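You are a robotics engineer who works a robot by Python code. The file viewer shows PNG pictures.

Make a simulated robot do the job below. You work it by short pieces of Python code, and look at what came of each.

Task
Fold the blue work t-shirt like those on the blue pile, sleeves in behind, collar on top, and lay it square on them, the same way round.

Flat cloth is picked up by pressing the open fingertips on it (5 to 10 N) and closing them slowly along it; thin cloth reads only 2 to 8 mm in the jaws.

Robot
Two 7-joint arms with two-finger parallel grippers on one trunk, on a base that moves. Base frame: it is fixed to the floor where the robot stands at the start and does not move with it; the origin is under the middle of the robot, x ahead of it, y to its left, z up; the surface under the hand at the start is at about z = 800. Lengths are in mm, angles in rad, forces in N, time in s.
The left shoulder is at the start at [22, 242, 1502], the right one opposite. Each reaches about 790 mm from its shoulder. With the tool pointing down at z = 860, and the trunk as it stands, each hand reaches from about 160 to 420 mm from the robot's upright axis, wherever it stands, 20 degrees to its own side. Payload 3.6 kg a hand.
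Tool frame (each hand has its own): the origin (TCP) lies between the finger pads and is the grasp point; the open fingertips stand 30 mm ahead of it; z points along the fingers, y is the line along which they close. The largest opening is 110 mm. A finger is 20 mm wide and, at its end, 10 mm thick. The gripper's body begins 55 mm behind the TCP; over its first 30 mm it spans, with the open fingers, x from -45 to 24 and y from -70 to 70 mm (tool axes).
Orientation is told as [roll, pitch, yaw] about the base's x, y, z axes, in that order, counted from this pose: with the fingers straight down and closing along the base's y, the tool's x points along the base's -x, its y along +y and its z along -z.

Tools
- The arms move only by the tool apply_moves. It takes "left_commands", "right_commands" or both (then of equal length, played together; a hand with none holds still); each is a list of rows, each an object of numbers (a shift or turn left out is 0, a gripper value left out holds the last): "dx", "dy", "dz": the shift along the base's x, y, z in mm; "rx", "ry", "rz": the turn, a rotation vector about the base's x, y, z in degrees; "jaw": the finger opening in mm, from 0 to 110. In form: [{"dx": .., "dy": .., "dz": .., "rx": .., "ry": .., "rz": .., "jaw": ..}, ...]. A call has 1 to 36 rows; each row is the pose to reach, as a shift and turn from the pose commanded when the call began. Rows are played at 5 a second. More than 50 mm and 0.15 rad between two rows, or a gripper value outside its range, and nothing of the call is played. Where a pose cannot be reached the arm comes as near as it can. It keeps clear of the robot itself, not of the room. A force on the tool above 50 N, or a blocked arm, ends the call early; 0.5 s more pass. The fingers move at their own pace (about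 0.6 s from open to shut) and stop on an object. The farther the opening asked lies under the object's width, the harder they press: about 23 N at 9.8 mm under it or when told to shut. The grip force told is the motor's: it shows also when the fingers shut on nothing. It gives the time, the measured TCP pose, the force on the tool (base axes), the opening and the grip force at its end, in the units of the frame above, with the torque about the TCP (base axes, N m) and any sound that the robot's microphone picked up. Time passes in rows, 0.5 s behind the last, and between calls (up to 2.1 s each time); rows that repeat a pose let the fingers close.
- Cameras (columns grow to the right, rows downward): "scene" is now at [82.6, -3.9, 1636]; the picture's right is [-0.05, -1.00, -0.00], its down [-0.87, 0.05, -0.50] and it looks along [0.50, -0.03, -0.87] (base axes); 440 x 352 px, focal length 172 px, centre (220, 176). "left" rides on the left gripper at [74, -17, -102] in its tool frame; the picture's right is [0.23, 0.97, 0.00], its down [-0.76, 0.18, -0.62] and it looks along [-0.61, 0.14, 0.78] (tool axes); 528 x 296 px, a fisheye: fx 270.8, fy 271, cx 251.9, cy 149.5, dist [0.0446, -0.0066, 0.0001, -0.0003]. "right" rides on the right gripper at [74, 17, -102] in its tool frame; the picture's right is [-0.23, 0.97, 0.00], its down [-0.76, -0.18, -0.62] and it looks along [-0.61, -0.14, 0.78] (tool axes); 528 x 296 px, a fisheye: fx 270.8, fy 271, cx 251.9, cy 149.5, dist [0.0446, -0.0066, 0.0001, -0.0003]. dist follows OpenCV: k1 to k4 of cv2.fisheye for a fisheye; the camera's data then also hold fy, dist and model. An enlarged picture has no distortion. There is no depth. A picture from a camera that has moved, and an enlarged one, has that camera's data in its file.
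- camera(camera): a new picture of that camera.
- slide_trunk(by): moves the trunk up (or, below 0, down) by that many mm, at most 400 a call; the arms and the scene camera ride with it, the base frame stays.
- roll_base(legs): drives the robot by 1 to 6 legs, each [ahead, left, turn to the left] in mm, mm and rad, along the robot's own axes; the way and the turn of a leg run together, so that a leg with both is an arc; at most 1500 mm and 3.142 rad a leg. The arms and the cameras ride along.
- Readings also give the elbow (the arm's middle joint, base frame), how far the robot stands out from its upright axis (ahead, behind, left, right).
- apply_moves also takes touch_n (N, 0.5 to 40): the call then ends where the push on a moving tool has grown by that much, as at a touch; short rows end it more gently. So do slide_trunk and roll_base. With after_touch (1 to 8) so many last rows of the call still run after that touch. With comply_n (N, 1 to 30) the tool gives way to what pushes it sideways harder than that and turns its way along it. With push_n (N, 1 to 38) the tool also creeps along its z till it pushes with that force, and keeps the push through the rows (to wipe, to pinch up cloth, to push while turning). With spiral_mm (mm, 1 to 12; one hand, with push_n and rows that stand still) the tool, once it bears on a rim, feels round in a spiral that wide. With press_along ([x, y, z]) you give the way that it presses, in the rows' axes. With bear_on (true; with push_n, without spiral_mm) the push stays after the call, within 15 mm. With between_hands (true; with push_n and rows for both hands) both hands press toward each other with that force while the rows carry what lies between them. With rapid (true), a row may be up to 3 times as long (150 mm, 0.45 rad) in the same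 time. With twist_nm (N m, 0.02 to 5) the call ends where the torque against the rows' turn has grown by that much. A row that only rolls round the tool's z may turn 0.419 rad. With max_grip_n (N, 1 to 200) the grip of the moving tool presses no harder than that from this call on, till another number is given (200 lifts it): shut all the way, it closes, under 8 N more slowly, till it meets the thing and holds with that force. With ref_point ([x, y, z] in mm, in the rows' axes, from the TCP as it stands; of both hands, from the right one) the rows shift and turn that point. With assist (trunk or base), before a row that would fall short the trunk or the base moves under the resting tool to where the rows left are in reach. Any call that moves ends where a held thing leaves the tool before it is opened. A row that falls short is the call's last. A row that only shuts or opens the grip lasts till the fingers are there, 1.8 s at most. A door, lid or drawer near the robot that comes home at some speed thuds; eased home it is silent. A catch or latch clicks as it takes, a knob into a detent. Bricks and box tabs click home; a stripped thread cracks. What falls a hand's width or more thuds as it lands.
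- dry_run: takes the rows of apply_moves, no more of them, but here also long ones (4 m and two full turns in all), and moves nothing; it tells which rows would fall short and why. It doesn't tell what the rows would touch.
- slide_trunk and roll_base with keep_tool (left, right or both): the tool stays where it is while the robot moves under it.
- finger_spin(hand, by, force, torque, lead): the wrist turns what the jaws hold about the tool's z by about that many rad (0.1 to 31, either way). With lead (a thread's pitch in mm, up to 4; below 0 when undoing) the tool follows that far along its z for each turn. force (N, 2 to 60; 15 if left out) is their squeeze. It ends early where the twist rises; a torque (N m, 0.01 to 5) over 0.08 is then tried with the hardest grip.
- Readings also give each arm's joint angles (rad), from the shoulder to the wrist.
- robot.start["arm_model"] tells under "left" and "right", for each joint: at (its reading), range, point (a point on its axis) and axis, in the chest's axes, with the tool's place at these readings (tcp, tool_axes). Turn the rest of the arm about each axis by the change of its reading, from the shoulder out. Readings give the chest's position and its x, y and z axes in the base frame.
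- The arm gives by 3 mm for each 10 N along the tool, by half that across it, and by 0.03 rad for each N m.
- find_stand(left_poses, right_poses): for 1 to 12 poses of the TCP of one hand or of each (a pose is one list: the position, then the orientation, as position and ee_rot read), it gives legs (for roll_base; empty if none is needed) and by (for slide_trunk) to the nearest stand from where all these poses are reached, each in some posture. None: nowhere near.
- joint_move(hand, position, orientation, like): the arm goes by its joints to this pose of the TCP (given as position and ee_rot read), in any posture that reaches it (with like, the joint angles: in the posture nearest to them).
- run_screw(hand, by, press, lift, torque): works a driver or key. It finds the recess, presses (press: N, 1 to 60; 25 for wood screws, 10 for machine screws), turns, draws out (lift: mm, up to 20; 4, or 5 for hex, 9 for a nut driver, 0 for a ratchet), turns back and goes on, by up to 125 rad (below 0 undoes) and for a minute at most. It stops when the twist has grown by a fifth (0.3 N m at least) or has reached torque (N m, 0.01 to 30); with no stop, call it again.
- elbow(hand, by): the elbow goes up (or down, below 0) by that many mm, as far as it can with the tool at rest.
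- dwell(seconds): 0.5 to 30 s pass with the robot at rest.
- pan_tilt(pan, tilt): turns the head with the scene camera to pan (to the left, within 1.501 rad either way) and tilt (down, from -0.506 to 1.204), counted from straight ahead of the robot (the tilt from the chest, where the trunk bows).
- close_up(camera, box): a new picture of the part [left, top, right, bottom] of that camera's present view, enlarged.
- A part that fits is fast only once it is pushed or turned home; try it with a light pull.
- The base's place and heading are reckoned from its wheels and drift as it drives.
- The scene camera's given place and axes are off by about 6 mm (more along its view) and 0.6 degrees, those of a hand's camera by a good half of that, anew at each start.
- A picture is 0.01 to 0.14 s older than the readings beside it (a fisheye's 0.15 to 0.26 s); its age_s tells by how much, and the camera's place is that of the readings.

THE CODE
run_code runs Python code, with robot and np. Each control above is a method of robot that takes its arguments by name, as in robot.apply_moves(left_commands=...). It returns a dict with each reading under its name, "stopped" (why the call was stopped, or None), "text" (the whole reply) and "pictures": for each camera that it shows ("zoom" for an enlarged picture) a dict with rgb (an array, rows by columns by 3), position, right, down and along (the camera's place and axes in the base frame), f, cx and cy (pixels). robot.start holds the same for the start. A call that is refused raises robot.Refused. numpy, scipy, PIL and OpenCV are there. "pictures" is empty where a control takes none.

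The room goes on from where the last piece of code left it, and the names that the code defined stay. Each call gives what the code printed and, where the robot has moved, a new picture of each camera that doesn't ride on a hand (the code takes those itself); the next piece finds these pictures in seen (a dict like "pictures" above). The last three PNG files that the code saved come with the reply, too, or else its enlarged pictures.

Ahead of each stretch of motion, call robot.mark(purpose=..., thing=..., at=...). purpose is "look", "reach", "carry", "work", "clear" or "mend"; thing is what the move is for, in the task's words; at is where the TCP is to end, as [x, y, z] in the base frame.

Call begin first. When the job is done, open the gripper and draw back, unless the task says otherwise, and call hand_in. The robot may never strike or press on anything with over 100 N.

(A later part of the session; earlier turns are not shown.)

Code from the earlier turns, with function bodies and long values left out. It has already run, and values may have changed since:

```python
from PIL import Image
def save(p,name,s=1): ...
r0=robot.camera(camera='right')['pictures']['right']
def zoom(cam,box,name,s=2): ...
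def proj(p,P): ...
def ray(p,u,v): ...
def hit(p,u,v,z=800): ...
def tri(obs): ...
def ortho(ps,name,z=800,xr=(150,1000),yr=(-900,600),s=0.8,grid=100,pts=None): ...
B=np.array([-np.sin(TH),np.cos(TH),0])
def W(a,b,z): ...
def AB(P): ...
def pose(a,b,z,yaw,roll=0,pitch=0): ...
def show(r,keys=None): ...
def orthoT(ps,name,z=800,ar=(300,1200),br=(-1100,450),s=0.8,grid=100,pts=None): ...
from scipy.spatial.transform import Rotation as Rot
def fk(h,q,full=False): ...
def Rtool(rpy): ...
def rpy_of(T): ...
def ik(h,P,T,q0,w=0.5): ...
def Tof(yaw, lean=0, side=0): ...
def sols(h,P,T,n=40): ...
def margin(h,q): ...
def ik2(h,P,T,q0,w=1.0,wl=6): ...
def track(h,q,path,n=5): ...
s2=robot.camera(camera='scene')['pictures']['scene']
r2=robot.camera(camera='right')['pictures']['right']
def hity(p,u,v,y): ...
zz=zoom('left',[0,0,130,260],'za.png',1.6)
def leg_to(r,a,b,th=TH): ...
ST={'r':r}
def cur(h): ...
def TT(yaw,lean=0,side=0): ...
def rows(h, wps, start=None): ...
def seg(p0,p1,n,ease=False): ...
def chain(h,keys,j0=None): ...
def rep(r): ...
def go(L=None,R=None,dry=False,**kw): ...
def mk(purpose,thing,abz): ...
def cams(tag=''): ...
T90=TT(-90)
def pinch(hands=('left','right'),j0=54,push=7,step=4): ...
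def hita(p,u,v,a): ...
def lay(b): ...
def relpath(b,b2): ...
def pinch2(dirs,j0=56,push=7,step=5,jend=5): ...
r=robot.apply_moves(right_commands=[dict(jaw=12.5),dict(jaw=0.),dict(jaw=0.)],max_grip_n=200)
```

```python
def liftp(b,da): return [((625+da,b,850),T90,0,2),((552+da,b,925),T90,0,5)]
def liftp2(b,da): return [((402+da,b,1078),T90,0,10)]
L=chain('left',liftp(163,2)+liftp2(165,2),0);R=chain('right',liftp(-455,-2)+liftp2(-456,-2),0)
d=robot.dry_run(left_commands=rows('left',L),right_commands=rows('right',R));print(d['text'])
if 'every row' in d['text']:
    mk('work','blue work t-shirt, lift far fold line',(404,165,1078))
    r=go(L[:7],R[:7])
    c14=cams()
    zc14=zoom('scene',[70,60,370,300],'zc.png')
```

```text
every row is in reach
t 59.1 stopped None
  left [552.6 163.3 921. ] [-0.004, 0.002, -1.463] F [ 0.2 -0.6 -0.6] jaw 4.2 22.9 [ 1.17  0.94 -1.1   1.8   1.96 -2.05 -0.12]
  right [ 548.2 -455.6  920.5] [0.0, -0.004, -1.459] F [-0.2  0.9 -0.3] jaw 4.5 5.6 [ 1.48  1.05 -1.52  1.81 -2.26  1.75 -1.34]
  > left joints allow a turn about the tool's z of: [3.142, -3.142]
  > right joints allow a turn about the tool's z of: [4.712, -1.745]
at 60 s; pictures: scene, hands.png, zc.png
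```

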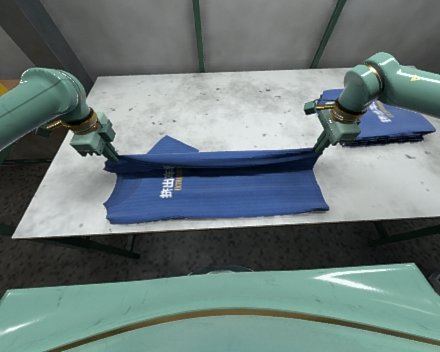

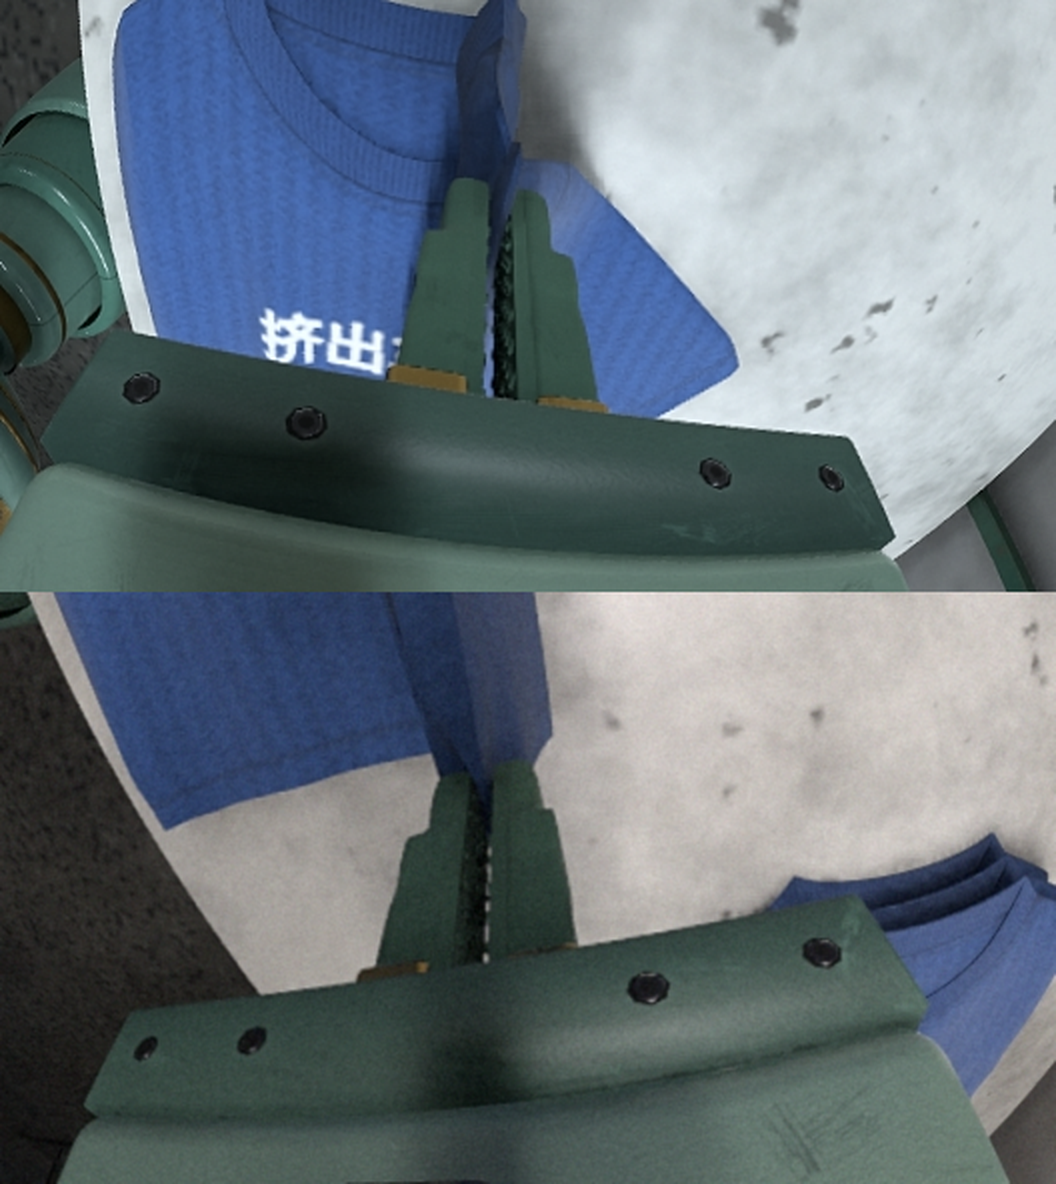

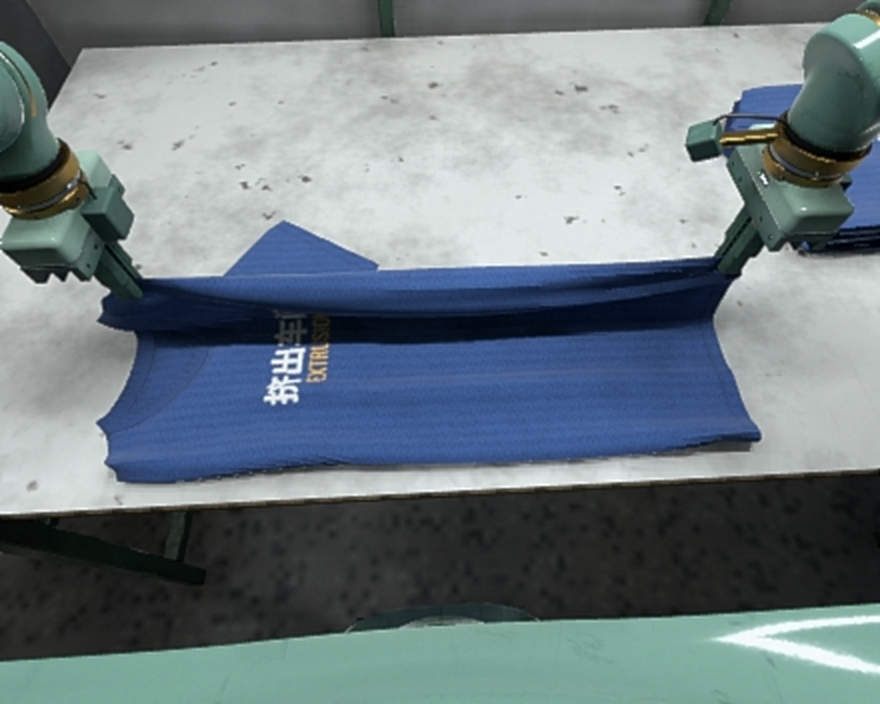

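```python
L=chain('left',[((414,165,1080),T90,0,11,True)],0);R=chain('right',[((410,-457,1079),T90,0,11,True)],0)
L+=[L[-1]];R+=[R[-1]]
r=go(L,R)
c15=cams()
zc15=zoom('scene',[20,50,420,300],'zc.png')
```

```text
t 62.7 stopped None
  left [ 415.   164.9 1080.3] [0.0, 0.0, -1.456] F [ 0.  -0.6 -0.8] jaw 4.2 23.1 [ 1.63  1.27 -1.15  2.34  2.64 -2.31  0.37]
  right [ 410.6 -456.7 1078.7] [-0.005, 0.005, -1.461] F [ 0.1  0.8 -0.4] jaw 4.5 5.4 [ 1.81  1.37 -1.36  2.34 -2.12  2.22 -1.36]
  > left joints allow a turn about the tool's z of: [3.665, -2.793]
  > right joints allow a turn about the tool's z of: [4.712, -1.571]
at 64 s; pictures: scene, hands.png, zc.png
```

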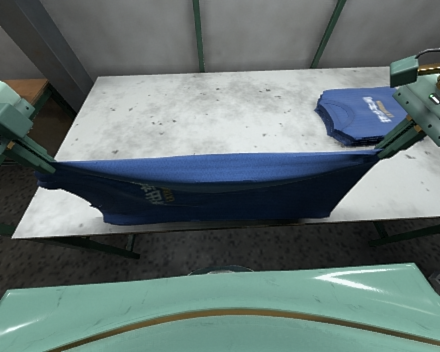

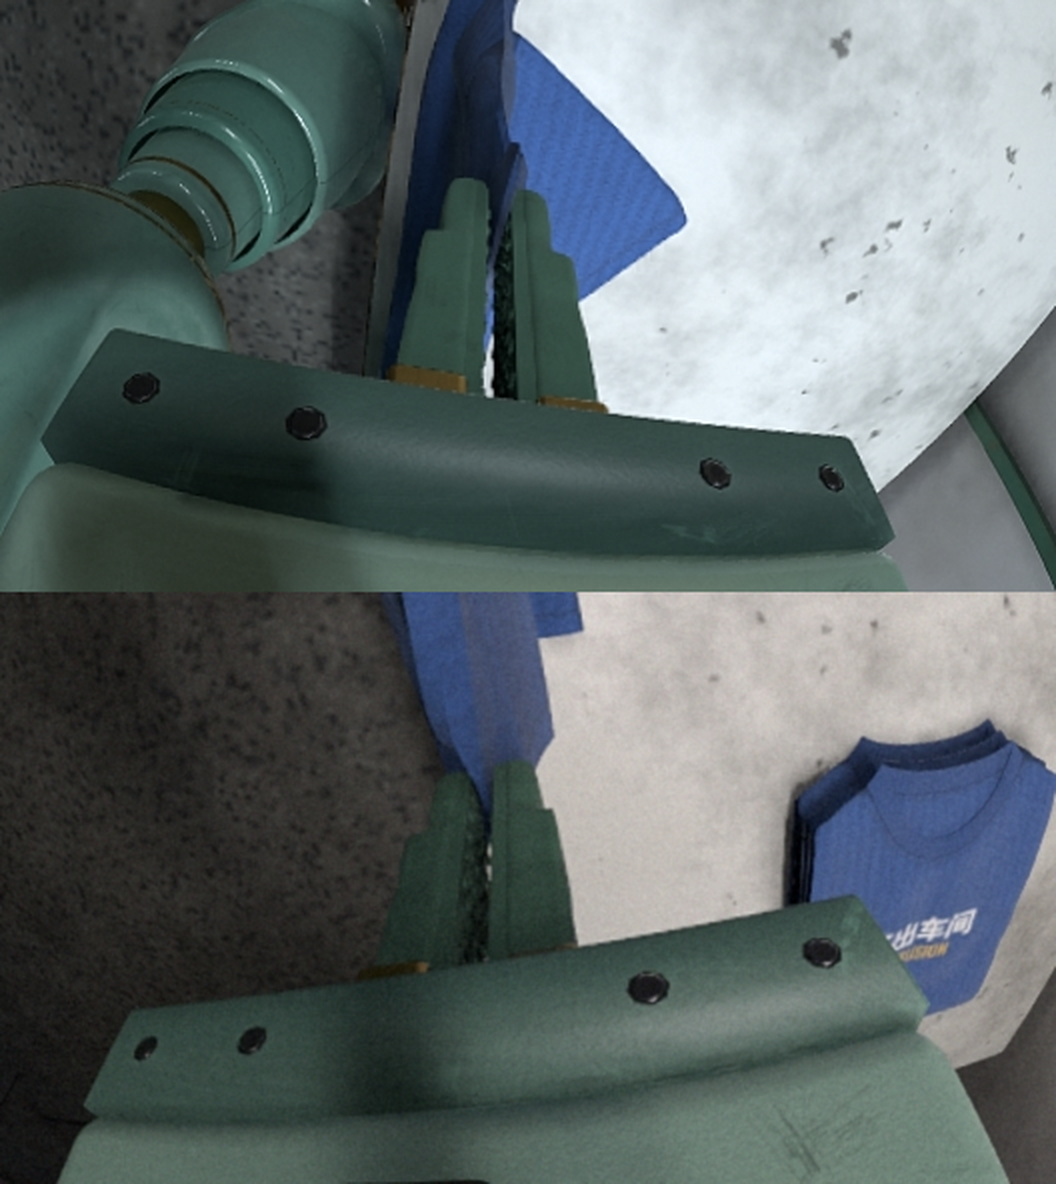

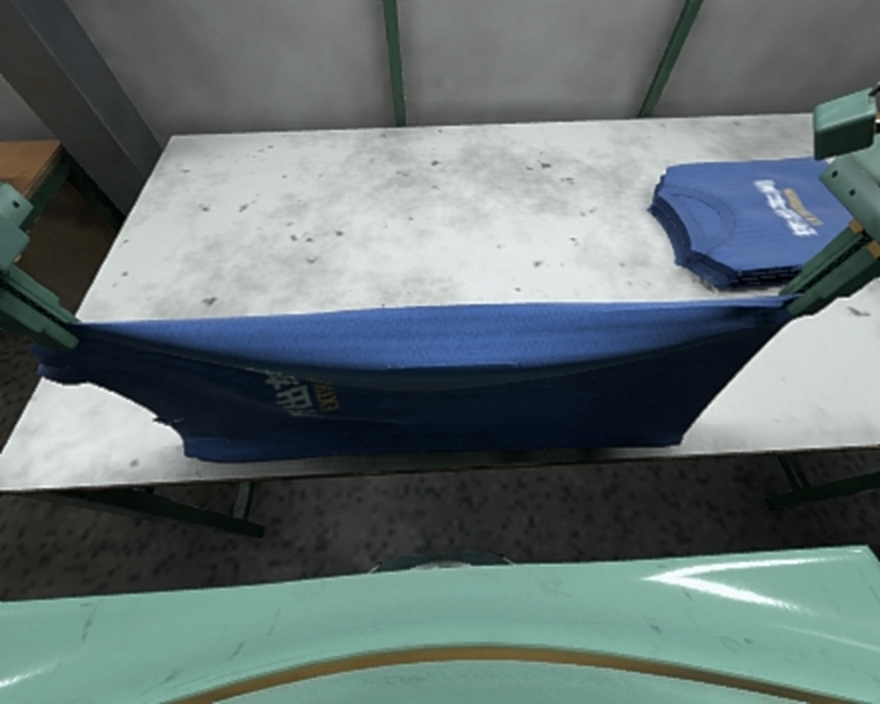

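```python
zl=zoom('left',[200,0,360,160],'za.png',1.8)
zr=zoom('right',[170,0,310,130],'zb.png',1.6)
print(AB(hit(c15['left'],686/2,220/2,806)), AB(hit(c15['right'],581/2,(631-592)/2,806)))
orthoT([c15['right']],'o1.png',z=845,ar=(550,1000),br=(-1050,-500),s=2,grid=50)
```

```text
[593.16868815  62.26920579 806.        ] [ 460.15690339 -466.04139803  806.        ]
at 64 s; pictures: za.png, zb.png, o1.png
```

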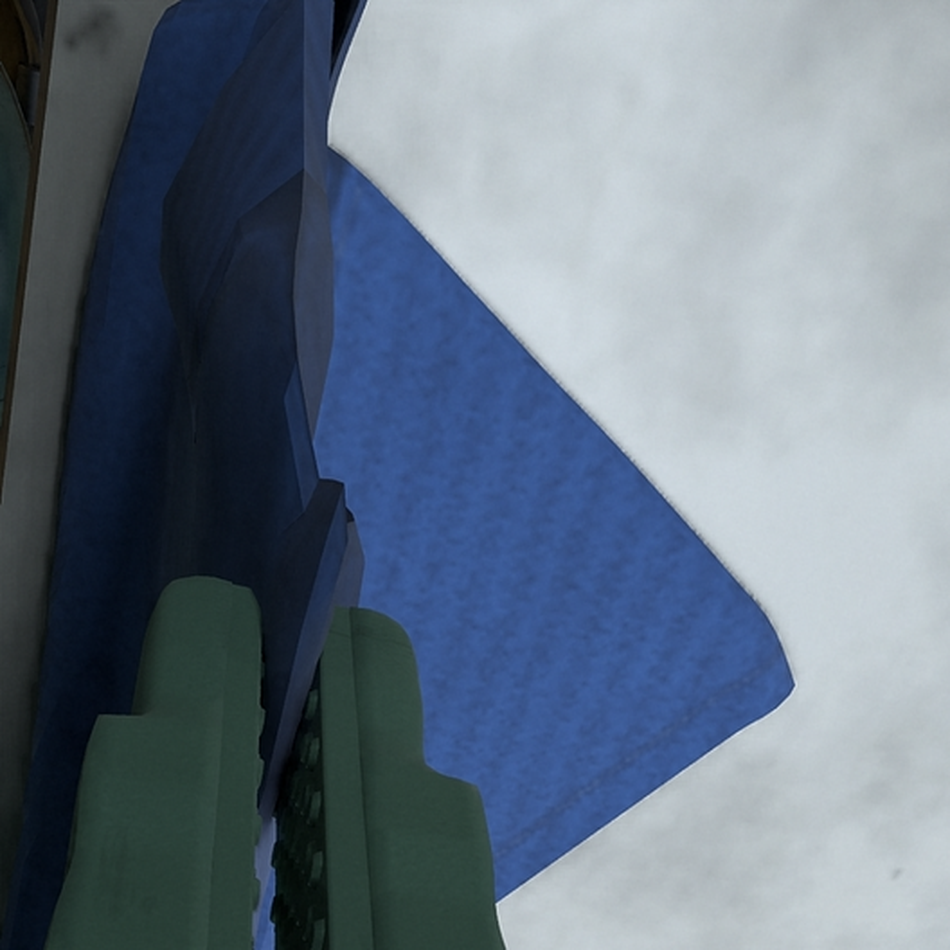

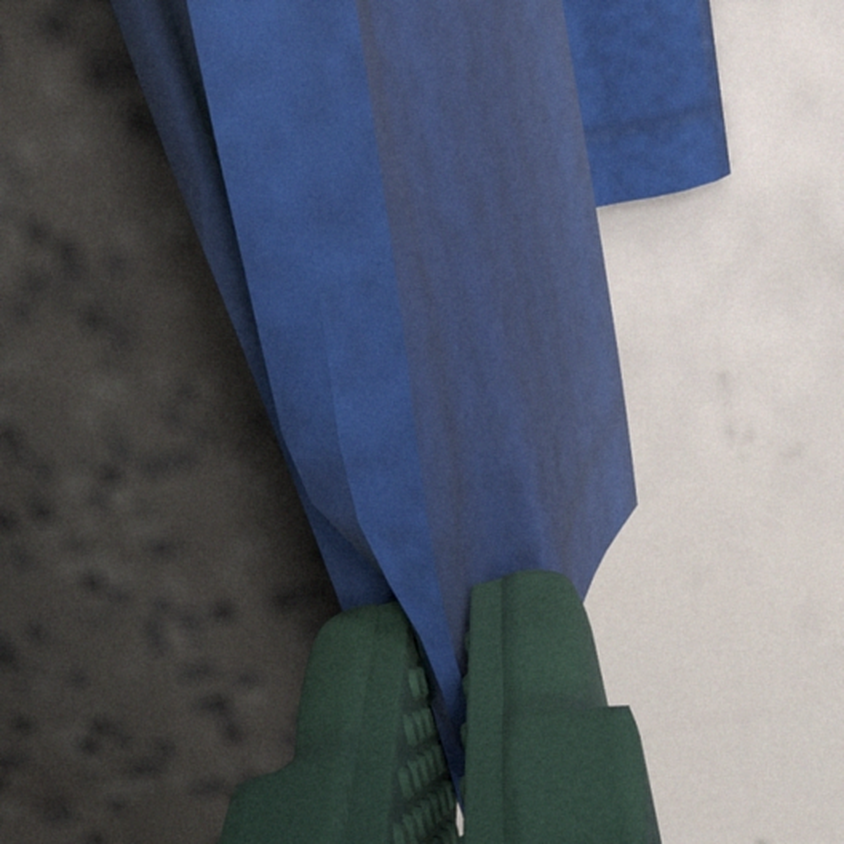

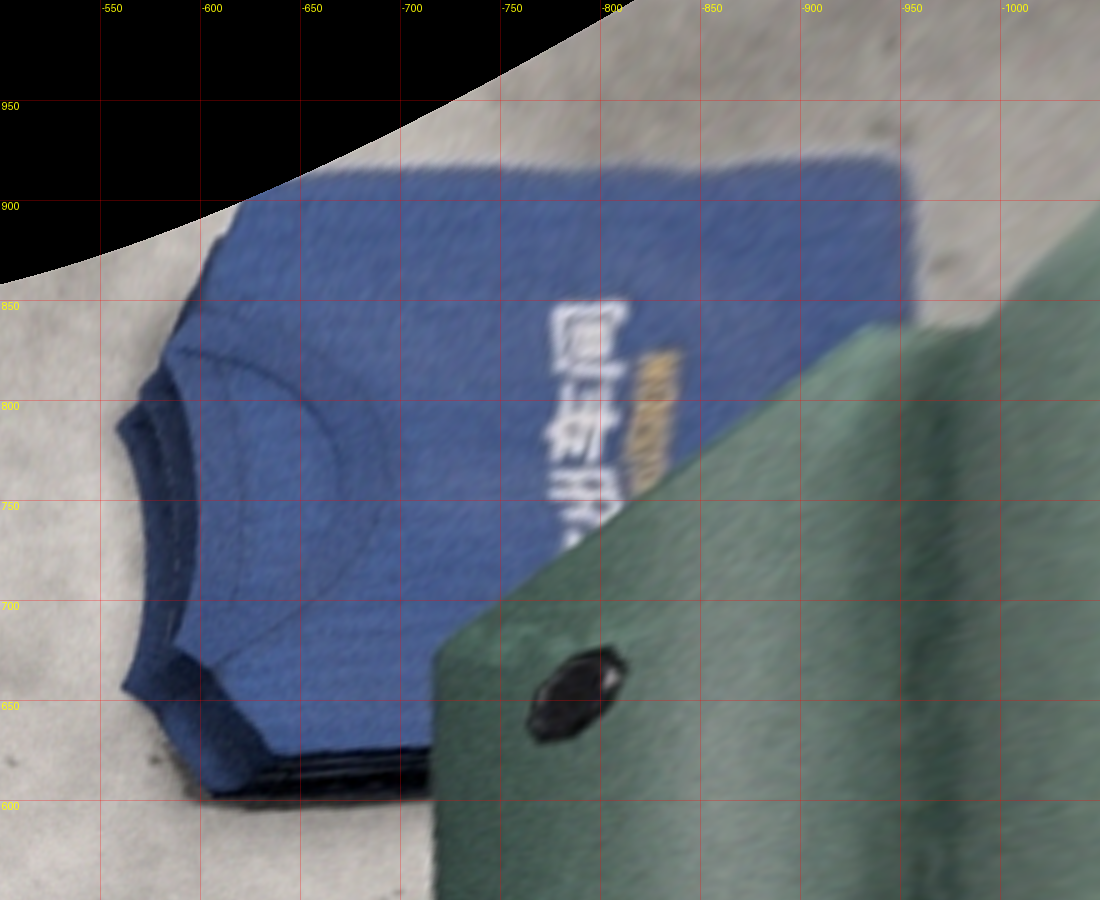

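```python
def lay2(b,da):
    return [((430+da,b,1062),T90,0,2),((470+da,b,1040),TT(-90,-1),0,3),((515+da,b,980),TT(-90,-4),0,5),((552+da,b,924),TT(-90,-7),0,5),((595+da,b,884),TT(-90,-10),0,4),((632+da,b,853),TT(-90,-12),0,4),((644+da,b,848),TT(-90,-12),0,2)]
L=chain('left',lay2(165,2),0);R=chain('right',lay2(-457,-2),0)
d=robot.dry_run(left_commands=rows('left',L),right_commands=rows('right',R));print(d['text'])
if 'every row' in d['text']:
    mk('work','blue work t-shirt, fold far side under',(646,165,848))
    r=go(L,R)
    c16=cams()
    s16=robot.camera(camera='scene')['pictures']['scene']
    zc16=zoom('scene',[90,90,350,298],'zc.png')
    orthoT([s16,zc16],'o3.png',z=812,ar=(300,800),br=(-600,350),s=1.2,grid=50)
```

```text
every row is in reach
t 69.0 stopped None
  left [645.4 165.1 848. ] [-0.21, 0.002, -1.452] F [-0.4 -0.7 -0.4] jaw 4.2 22.8 [ 1.24  0.49 -1.08  0.9   1.87 -2.09 -0.53]
  right [ 641.7 -457.   847.7] [-0.209, 0.002, -1.459] F [-0.2  1.1 -0.1] jaw 4.5 5.9 [ 1.43  0.59 -1.58  0.92 -2.16  1.81 -1.8 ]
  > left joints allow a turn about the tool's z of: [2.443, -3.665]
  > right joints allow a turn about the tool's z of: [5.061, -1.222]
at 69 s; pictures: scene, hands.png, zc.png, o3.png
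```

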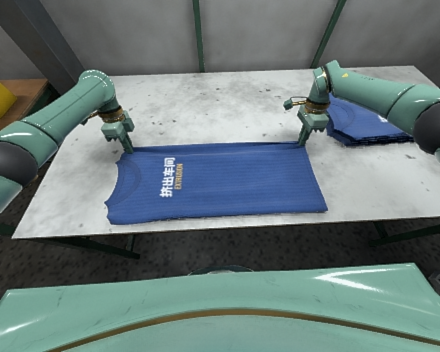

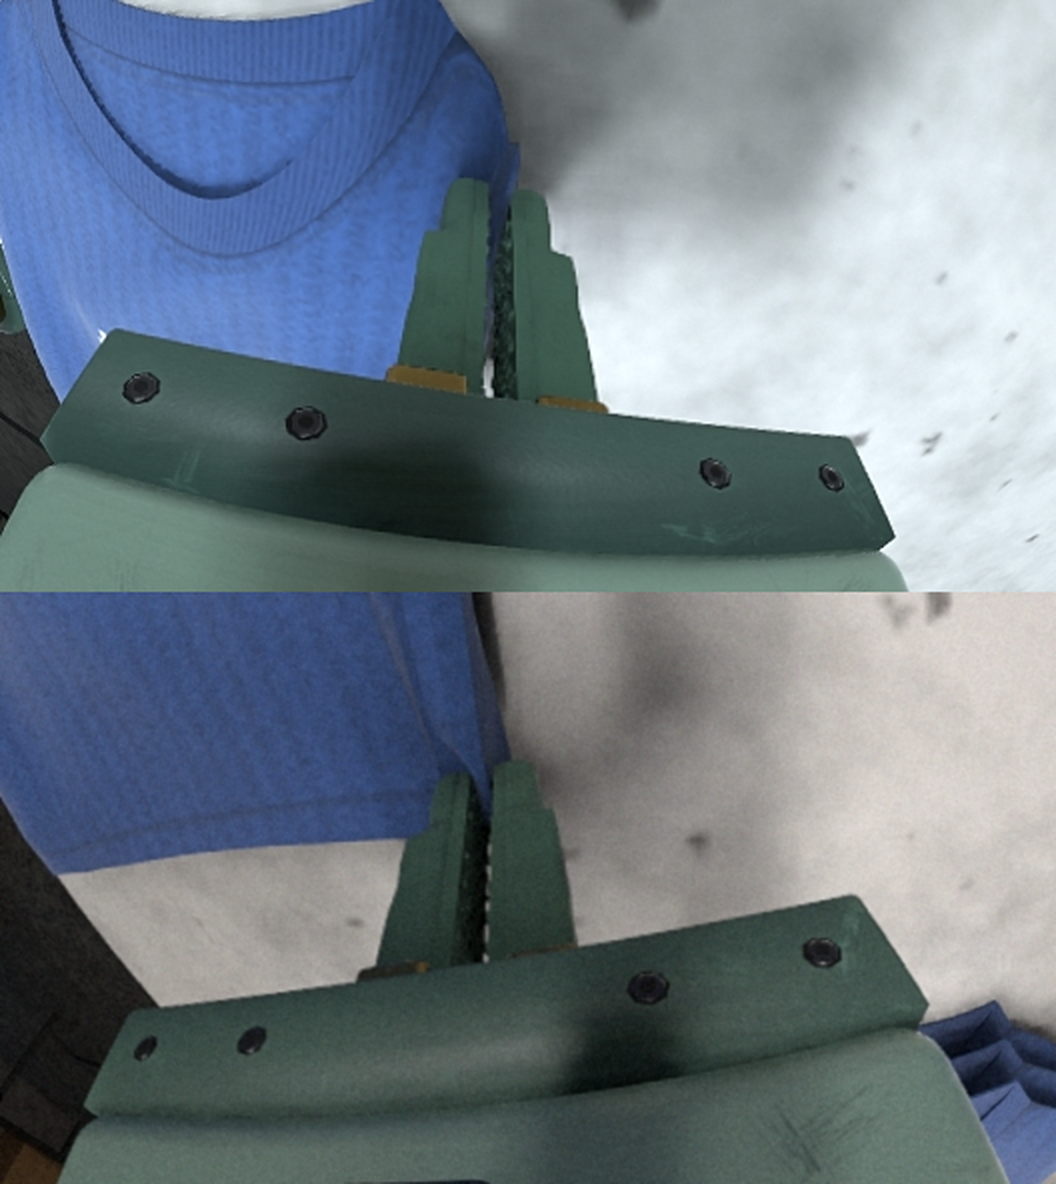

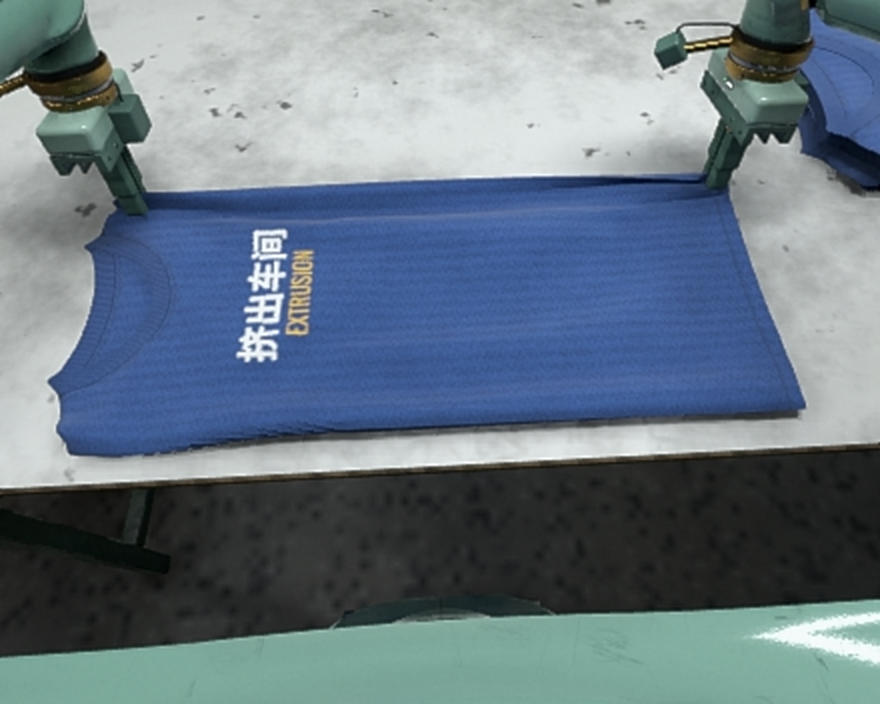

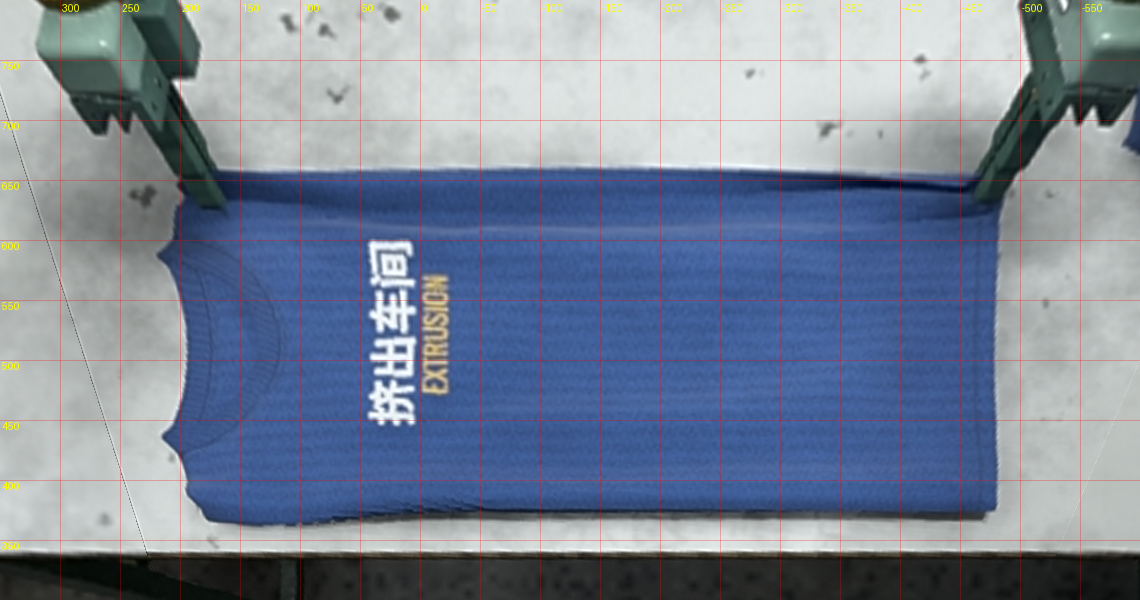

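```python
for (u,v) in [(302,547),(365,530),(400,513),(440,492),(490,466),(550,433),(297,750),(280,680),(240,620)]:
    print((u,v),[hity(zz,u/1.6,v/1.6,y).round() for y in (-2,40)])
print(ST['r']['chest position'],ST['r']['chest axes'],ST['r']['robot x, y, heading'])
# silhouette of belly/column in the later left picture (2x coordinates), robot mid-plane b=-137
def hitb(p,u,v,b):
    w=ray(p,u,v);o=np.array(p['position']);return AB(o+w*(b-o@B)/(w@B))
for (u,v) in [(226,325),(215,280),(255,262),(300,238),(340,200),(385,178),(398,100)]:
    print((u,v),[hitb(c15['left'],u/2,v/2,b).round() for b in (-135,-90)])
```

```text
(302, 547) [array([ 64.,  -2., 718.]), array([109.,  40., 751.])]
(365, 530) [array([ 87.,  -2., 694.]), array([129.,  40., 729.])]
(400, 513) [array([ 95.,  -2., 671.]), array([137.,  40., 709.])]
(440, 492) [array([104.,  -2., 641.]), array([145.,  40., 682.])]
(490, 466) [array([117.,  -2., 599.]), array([156.,  40., 644.])]
(550, 433) [array([133.,  -2., 537.]), array([171.,  40., 589.])]
(297, 750) [array([176.,  -2., 859.]), array([209.,  40., 876.])]
(280, 680) [array([135.,  -2., 819.]), array([172.,  40., 841.])]
(240, 620) [array([ 82.,  -2., 783.]), array([125.,  40., 808.])]
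[140.1, -120.4, 1192.0] [[0.983, 0.1151, -0.1433], [-0.1162, 0.9932, 0.0], [0.1423, 0.0167, 0.9897]] [87.8, -126.1, 0.115]
(226, 325) [array([ 209., -135.,  821.]), array([232., -90., 864.])]
(215, 280) [array([ 171., -135.,  759.]), array([198., -90., 810.])]
(255, 262) [array([ 201., -135.,  717.]), array([225., -90., 773.])]
(300, 238) [array([ 236., -135.,  657.]), array([255., -90., 720.])]
(340, 200) [array([ 259., -135.,  554.]), array([276., -90., 629.])]
(385, 178) [array([ 306., -135.,  468.]), array([317., -90., 554.])]
(398, 100) [array([ 265., -135.,  121.]), array([281., -90., 249.])]
at 69 s; pictures: none, as the robot has not moved
```

```python
def chest(a0,b0,psi,cx=52,cz=1192,tilt=0.1435):
    Rz=Rot.from_euler('z',psi,degrees=True).as_matrix();Rc=Rz@Rot.from_euler('y',tilt).as_matrix()
    return np.array([a0,b0,0])+Rz@np.array([cx,0,cz]),Rc
def wristdist(h,C,Rc,P,T):
    sh=C+Rc@np.array([19.4,241.8 if h=='left' else -241.8,0]);return np.linalg.norm(P-190*T[:,2]-sh)
pts=[(-585,1235),(-760,1060),(-935,895)]
for half in (85,):
 for lam in (15,25,35):
  for far in ('left','right'):
    best=None
    for psi in range(-30,31,5):
      for b0 in range(-1000,-500,20):
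        C,Rc=chest(165,b0,psi);m=0;ds=[]
        for i,(b,z) in enumerate(pts):
          for h in('left','right'):
            a=762+(half if h==far else -half)
            sr=(-30,-15,0,15,30) if i<2 else (0,10,20)
            d=min(wristdist(h,C,Rc,np.array([a,b,z]),Tof(0,lam,s)) for s in sr);ds.append(round(d))
        if best is None or max(ds)<best[0]:best=(max(ds),psi,b0,ds)
    print(half,lam,far,best)
```

```text
85 15 left (622, -30, -700, [496, 622, 473, 531, 618, 534])
85 15 right (619, 25, -840, [548, 619, 507, 500, 617, 483])
85 25 left (598, -30, -700, [463, 595, 445, 501, 598, 506])
85 25 right (596, 25, -840, [515, 596, 477, 472, 595, 456])
85 35 left (577, -25, -740, [447, 577, 427, 466, 576, 463])
85 35 right (576, 25, -840, [482, 576, 450, 449, 576, 434])
at 69 s; pictures: none, as the robot has not moved
```

```python
def ikw(h,C,Rc,P,T,q): return ik2(h,Rc.T@(np.asarray(P,float)-C),Rc.T@T,q)
qL0=np.array(ST['r']['left_joint angles']);qR0=np.array(ST['r']['right_joint angles'])
def run_path(h,q,keys,n=4):
    out=[]
    for k0,k1 in zip(keys[:-1],keys[1:]):
        em=0;mm=9
        for s in np.linspace(0,1,n+1)[1:]:
            v=np.array(k0)*(1-s)+np.array(k1)*s
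            C,Rc=chest(*v[:3]);q,e=ikw(h,C,Rc,v[3:6],Tof(*v[6:9]),q);em=max(em,e);mm=min(mm,margin(h,q))
        out.append((round(em,1),round(mm,2),q.round(2),(C+Rc@fk(h,q,True)[2][3]).round()))
    return out
S0=(72,-137,0)
for S1,lam in (((165,-840,25),30),((165,-820,20),32)):
  print(S1,lam)
  kl=[S0+(645,165,848,-90,-12,0),S0+(427,-139,900,0,12,0),S0+(427,-139,842,0,12,0),S0+(470,-139,1245,0,25,0),S1+(677,-585,1245,0,lam,15),S1+(677,-760,1060,0,lam-8,0),S1+(677,-935,895,0,lam,0)]
  kr=[S0+(641,-457,848,-90,-12,0),S0+(597,-139,900,-180,12,0),S0+(597,-139,842,-180,12,0),S0+(640,-139,1245,-180,25,0),S1+(847,-585,1245,-180,lam,15),S1+(847,-760,1060,-180,lam-8,0),S1+(847,-935,895,-180,lam,0)]
  for h,q,k in(('left',qL0,kl),('right',qR0,kr)):
    print(h)
    for x in run_path(h,q,k):print('  ',*x)
Image.fromarray(s2['rgb'][160:260,330:440].astype(np.uint8)).resize((880,800),Image.LANCZOS).save('za.png')
Image.fromarray((np.clip(r0['rgb'][0:140,0:120]*2.0,0,255)).astype(np.uint8)).resize((720,840),Image.LANCZOS).save('zb.png')
zoom('scene',[350,150,440,270],'zc.png')
```

```text
(165, -840, 25) 30
left
   0.0 0.46 [ 1.36  0.23 -1.61  2.06  1.7  -2.07  2.51] [ 434.  147. 1079.]
   0.0 0.48 [ 1.21  0.23 -1.65  1.97  1.49 -1.99  2.4 ] [ 414.  149. 1038.]
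   0.0 0.37 [ 2.38  0.23 -1.49  1.82  2.49 -2.01  2.27] [ 385.  149. 1384.]
   0.0 0.43 [ 2.08  0.17 -1.38  1.36  2.02 -2.05  1.34] [ 379. -446. 1307.]
   0.0 0.26 [ 1.84 -0.14 -1.57  1.32  1.87 -1.66  1.56] [ 432. -529. 1228.]
   53.7 0.02 [ 1.24 -0.38 -1.57  1.22  1.01 -1.43  1.61] [ 412. -616. 1062.]
right
   0.0 0.48 [ 1.57  0.17 -1.71  1.44 -2.38  1.6   0.86] [ 452. -403. 1140.]
   0.0 0.5 [ 1.5   0.13 -1.8   1.35 -2.36  1.45  0.92] [ 447. -392. 1115.]
   0.0 0.5 [ 2.24  0.1  -1.61  1.18 -2.1   1.92  0.46] [ 415. -379. 1346.]
   12.1 0.17 [ 2.08 -0.21 -1.57  0.21 -2.15  1.6   0.45] [ 546. -827. 1297.]
   0.0 0.44 [ 1.9   0.48 -1.74  1.25 -2.26  1.69  0.71] [  641. -1016.  1238.]
   0.0 0.41 [ 1.79  0.94 -2.1   1.65 -2.46  1.12  1.15] [  618. -1156.  1190.]
(165, -820, 20) 32
left
   0.0 0.46 [ 1.36  0.23 -1.61  2.06  1.7  -2.07  2.51] [ 434.  147. 1079.]
   0.0 0.48 [ 1.21  0.23 -1.65  1.97  1.49 -1.99  2.4 ] [ 414.  149. 1038.]
   0.0 0.37 [ 2.38  0.23 -1.49  1.82  2.49 -2.01  2.27] [ 385.  149. 1384.]
   0.0 0.43 [ 2.11  0.27 -1.42  1.49  2.04 -2.06  1.46] [ 396. -419. 1312.]
   0.0 0.34 [ 1.83 -0.06 -1.56  1.43  1.82 -1.71  1.69] [ 455. -509. 1225.]
   43.9 0.02 [ 1.25 -0.38 -1.57  1.19  0.99 -1.48  1.7 ] [ 432. -618. 1064.]
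right
   0.0 0.48 [ 1.57  0.17 -1.71  1.44 -2.38  1.6   0.86] [ 452. -403. 1140.]
   0.0 0.5 [ 1.5   0.13 -1.8   1.35 -2.36  1.45  0.92] [ 447. -392. 1115.]
   0.0 0.5 [ 2.24  0.1  -1.61  1.18 -2.1   1.92  0.46] [ 415. -379. 1346.]
   14.6 0.13 [ 2.08 -0.27 -1.56  0.21 -2.13  1.54  0.46] [ 533. -825. 1295.]
   0.1 0.35 [ 1.89  0.4  -1.74  1.21 -2.26  1.64  0.7 ] [  624. -1010.  1238.]
   0.0 0.4 [ 1.78  0.84 -2.1   1.6  -2.46  1.07  1.15] [  602. -1148.  1189.]
at 69 s; pictures: za.png, zb.png, zc.png
```

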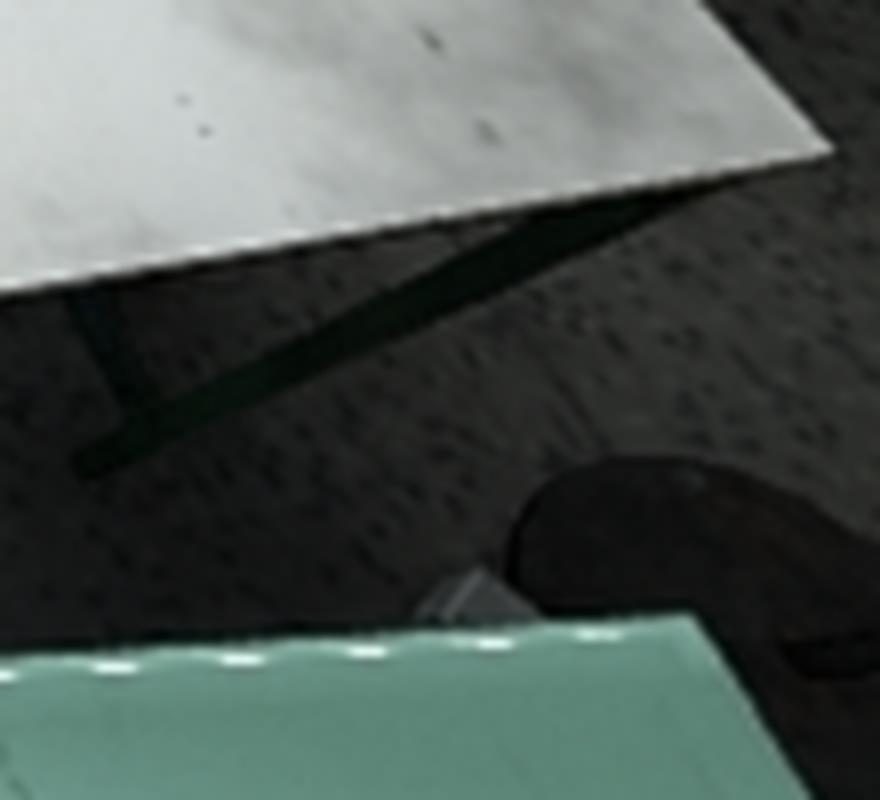

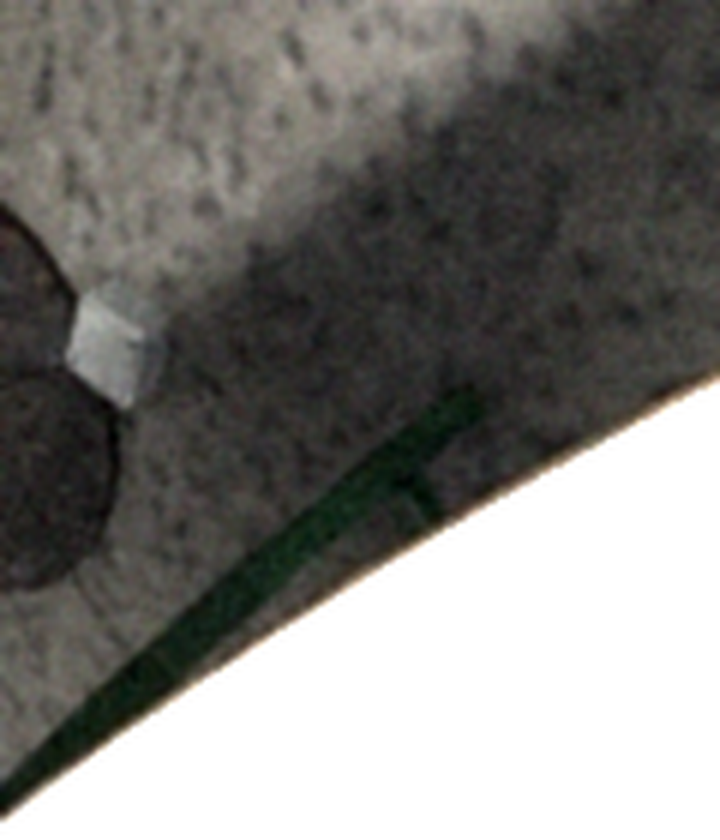

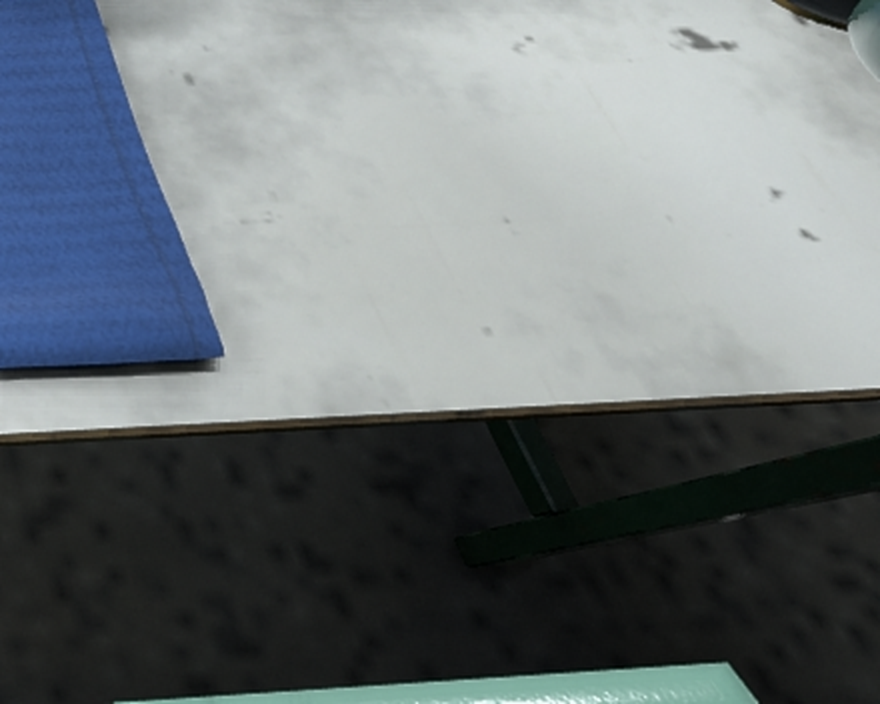

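```python
X,e=tri([(s2,330+90/8,160+470/8),(r0,478/6,403/6)]);print('leg foot',AB(X).round(),e)
X,e=tri([(s2,330+480/8,160+570/8),(r0,128/6,405/6)]);print('grey block corner',AB(X).round(),e)
X,e=tri([(s2,330+660/8,160+458/8),(r0,60/6,580/6)]);print('dark rim',AB(X).round(),e)
for z in (0,100,200,300): print(z,AB(hit(r0,160/6,340/6,z)).round(),AB(hit(s2,330+420/8,160+615/8,z)).round(),AB(hit(r0,0,200/6,z)).round())
Image.fromarray((np.clip(s2['rgb']*2.2,0,255)).astype(np.uint8)).resize((1100,880),Image.LANCZOS).save('za.png')
Image.fromarray((np.clip(c15['right']['rgb']*2.2,0,255)).astype(np.uint8)).resize((1056,592),Image.LANCZOS).save('zb.png')
Image.fromarray((np.clip(r2['rgb']*2.2,0,255)).astype(np.uint8)).resize((1056,592),Image.LANCZOS).save('zc.png')
```

```text
leg foot [  390. -1425.  -258.] [4.831607193256741, 4.831607193257069]
grey block corner [  167. -1662.   -46.] [4.842156507998874, 4.842156507998943]
dark rim [  268. -2170.  -220.] [6.706931213237561, 6.706931213237175]
0 [  139. -1512.     0.] [  134. -1522.    -0.] [  -85. -1608.     0.]
100 [  150. -1406.   100.] [  130. -1430.   100.] [  -56. -1494.   100.]
200 [  161. -1299.   200.] [  127. -1338.   200.] [  -27. -1380.   200.]
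300 [  172. -1193.   300.] [  124. -1245.   300.] [    2. -1266.   300.]
at 69 s; pictures: za.png, zb.png, zc.png
```

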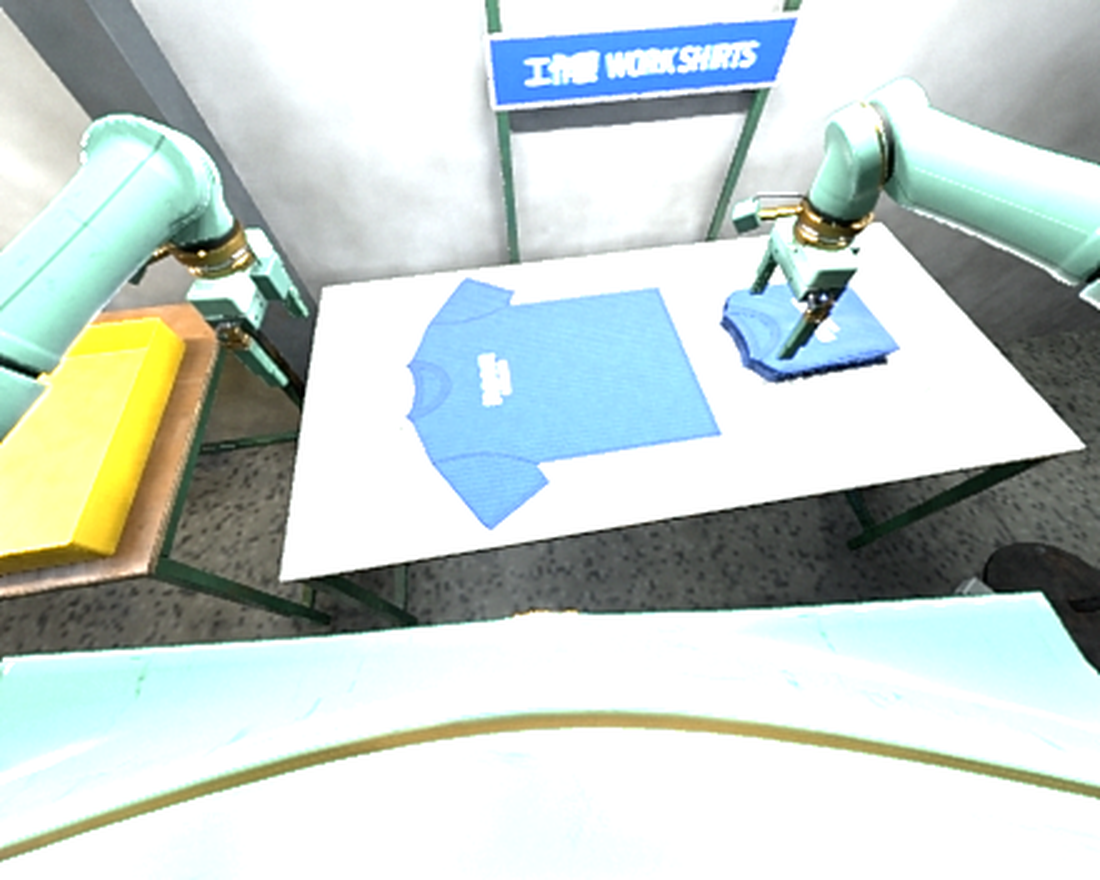

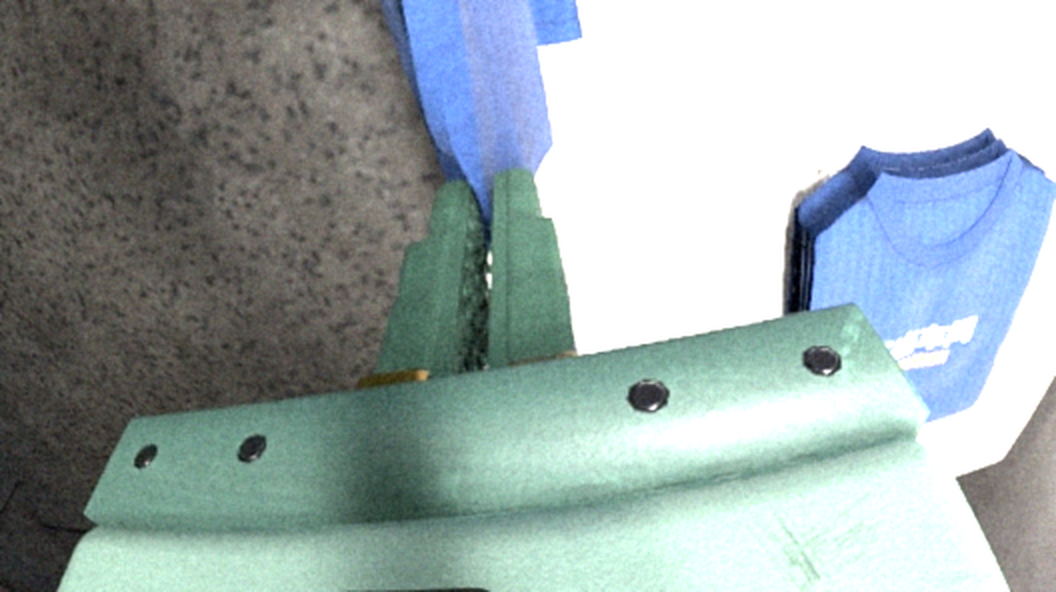

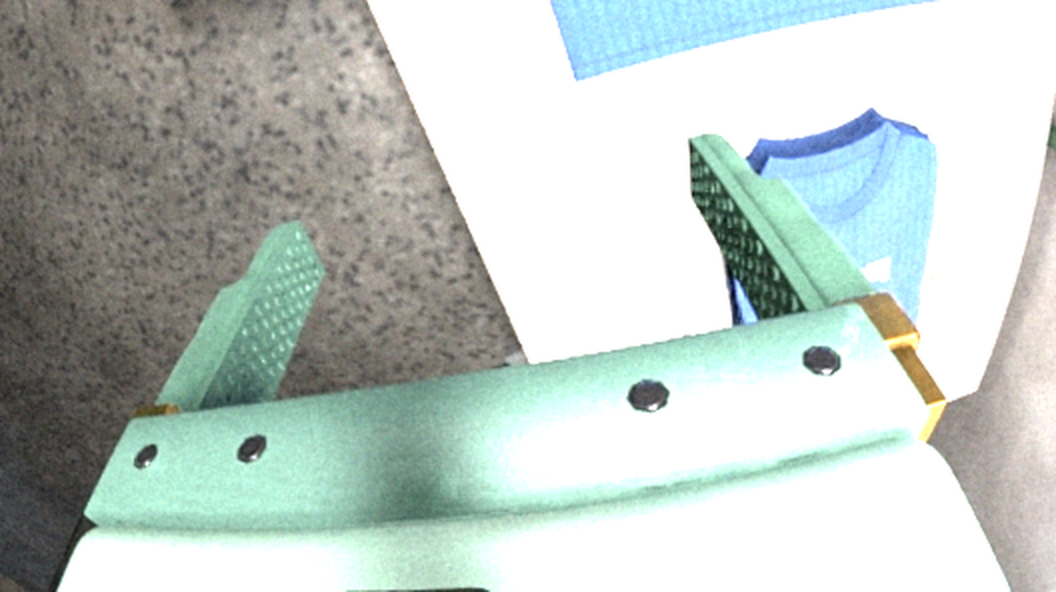

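```python
import itertools,time
t0=time.time()
qLs=np.array([1.84,0.1,-1.57,1.32,1.87,-1.66,1.56]);qRs=np.array([1.9,0.48,-1.74,1.25,-2.26,1.69,0.71])
def ik3(h,C,Rc,P,T,q):
    q,e=ik2(h,Rc.T@(np.asarray(P,float)-C),Rc.T@T,q,w=0.2,wl=4);return q,e,margin(h,q)
res=[]
for psi,b0 in itertools.product((0,10,20,28),(-780,-820,-860,-900)):
    C,Rc=chest(170,b0,psi);row=[]
    for h,q,a,yaw,b,z,opts in (('right',qRs,845,-180,-578,1235,[(25,30),(35,30),(45,30)]),('left',qLs,680,0,-935,895,[(15,-15),(25,-15),(25,0),(35,0)]),('right',qRs,845,-180,-935,895,[(15,15),(25,15),(35,15)])):
        o=[]
        for lam,s in opts:
            qq,e,m=ik3(h,C,Rc,(a,b,z),Tof(yaw,lam,s),q);o.append(round(m,2) if e<0.5 else -round(e))
        row.append([float(x) for x in o])
    print(psi,b0,row)
print(time.time()-t0)
```

```text
0 -780 [[-48.0, -34.0, -24.0], [0.24, 0.26, 0.1, 0.12], [0.75, 0.75, 0.5]]
0 -820 [[-68.0, -57.0, -48.0], [0.38, 0.4, 0.25, 0.26], [0.66, 0.71, 0.5]]
0 -860 [[-91.0, -81.0, -75.0], [0.51, 0.52, 0.38, 0.4], [0.56, 0.67, 0.5]]
0 -900 [[-116.0, -108.0, -103.0], [0.63, 0.65, 0.5, 0.5], [0.43, 0.55, 0.5]]
10 -780 [[-15.0, 0.13, 0.24], [-10.0, -2.0, -32.0, -26.0], [0.88, 0.7, 0.49]]
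10 -820 [[-32.0, -17.0, -6.0], [0.12, 0.16, -5.0, 0.03], [0.84, 0.64, 0.49]]
10 -860 [[-51.0, -39.0, -30.0], [0.26, 0.29, 0.14, 0.17], [0.8, 0.6, 0.49]]
10 -900 [[-73.0, -63.0, -55.0], [0.38, 0.42, 0.28, 0.3], [0.78, 0.57, 0.49]]
20 -780 [[0.5, 0.56, 0.5], [-57.0, -49.0, -76.0, -69.0], [0.91, 0.69, 0.4]]
20 -820 [[-1.0, 0.39, 0.43], [-31.0, -21.0, -49.0, -41.0], [0.85, 0.62, 0.35]]
20 -860 [[-19.0, -5.0, 0.21], [-6.0, 0.05, -23.0, -14.0], [0.8, 0.56, 0.33]]
20 -900 [[-39.0, -26.0, -16.0], [0.12, 0.18, 0.04, 0.08], [0.76, 0.51, 0.33]]
28 -780 [[0.72, 0.54, 0.5], [-94.0, -85.0, -111.0, -102.0], [0.82, 0.69, 0.33]]
28 -820 [[0.63, 0.55, 0.5], [-68.0, -58.0, -84.0, -75.0], [0.85, 0.61, 0.27]]
28 -860 [[0.42, 0.51, 0.5], [-43.0, -31.0, -58.0, -48.0], [0.82, 0.54, 0.24]]
28 -900 [[-14.0, -1.0, 0.33], [-19.0, -7.0, -33.0, -22.0], [0.76, 0.5, 0.23]]
6.877751588821411
at 69 s; pictures: none, as the robot has not moved
```

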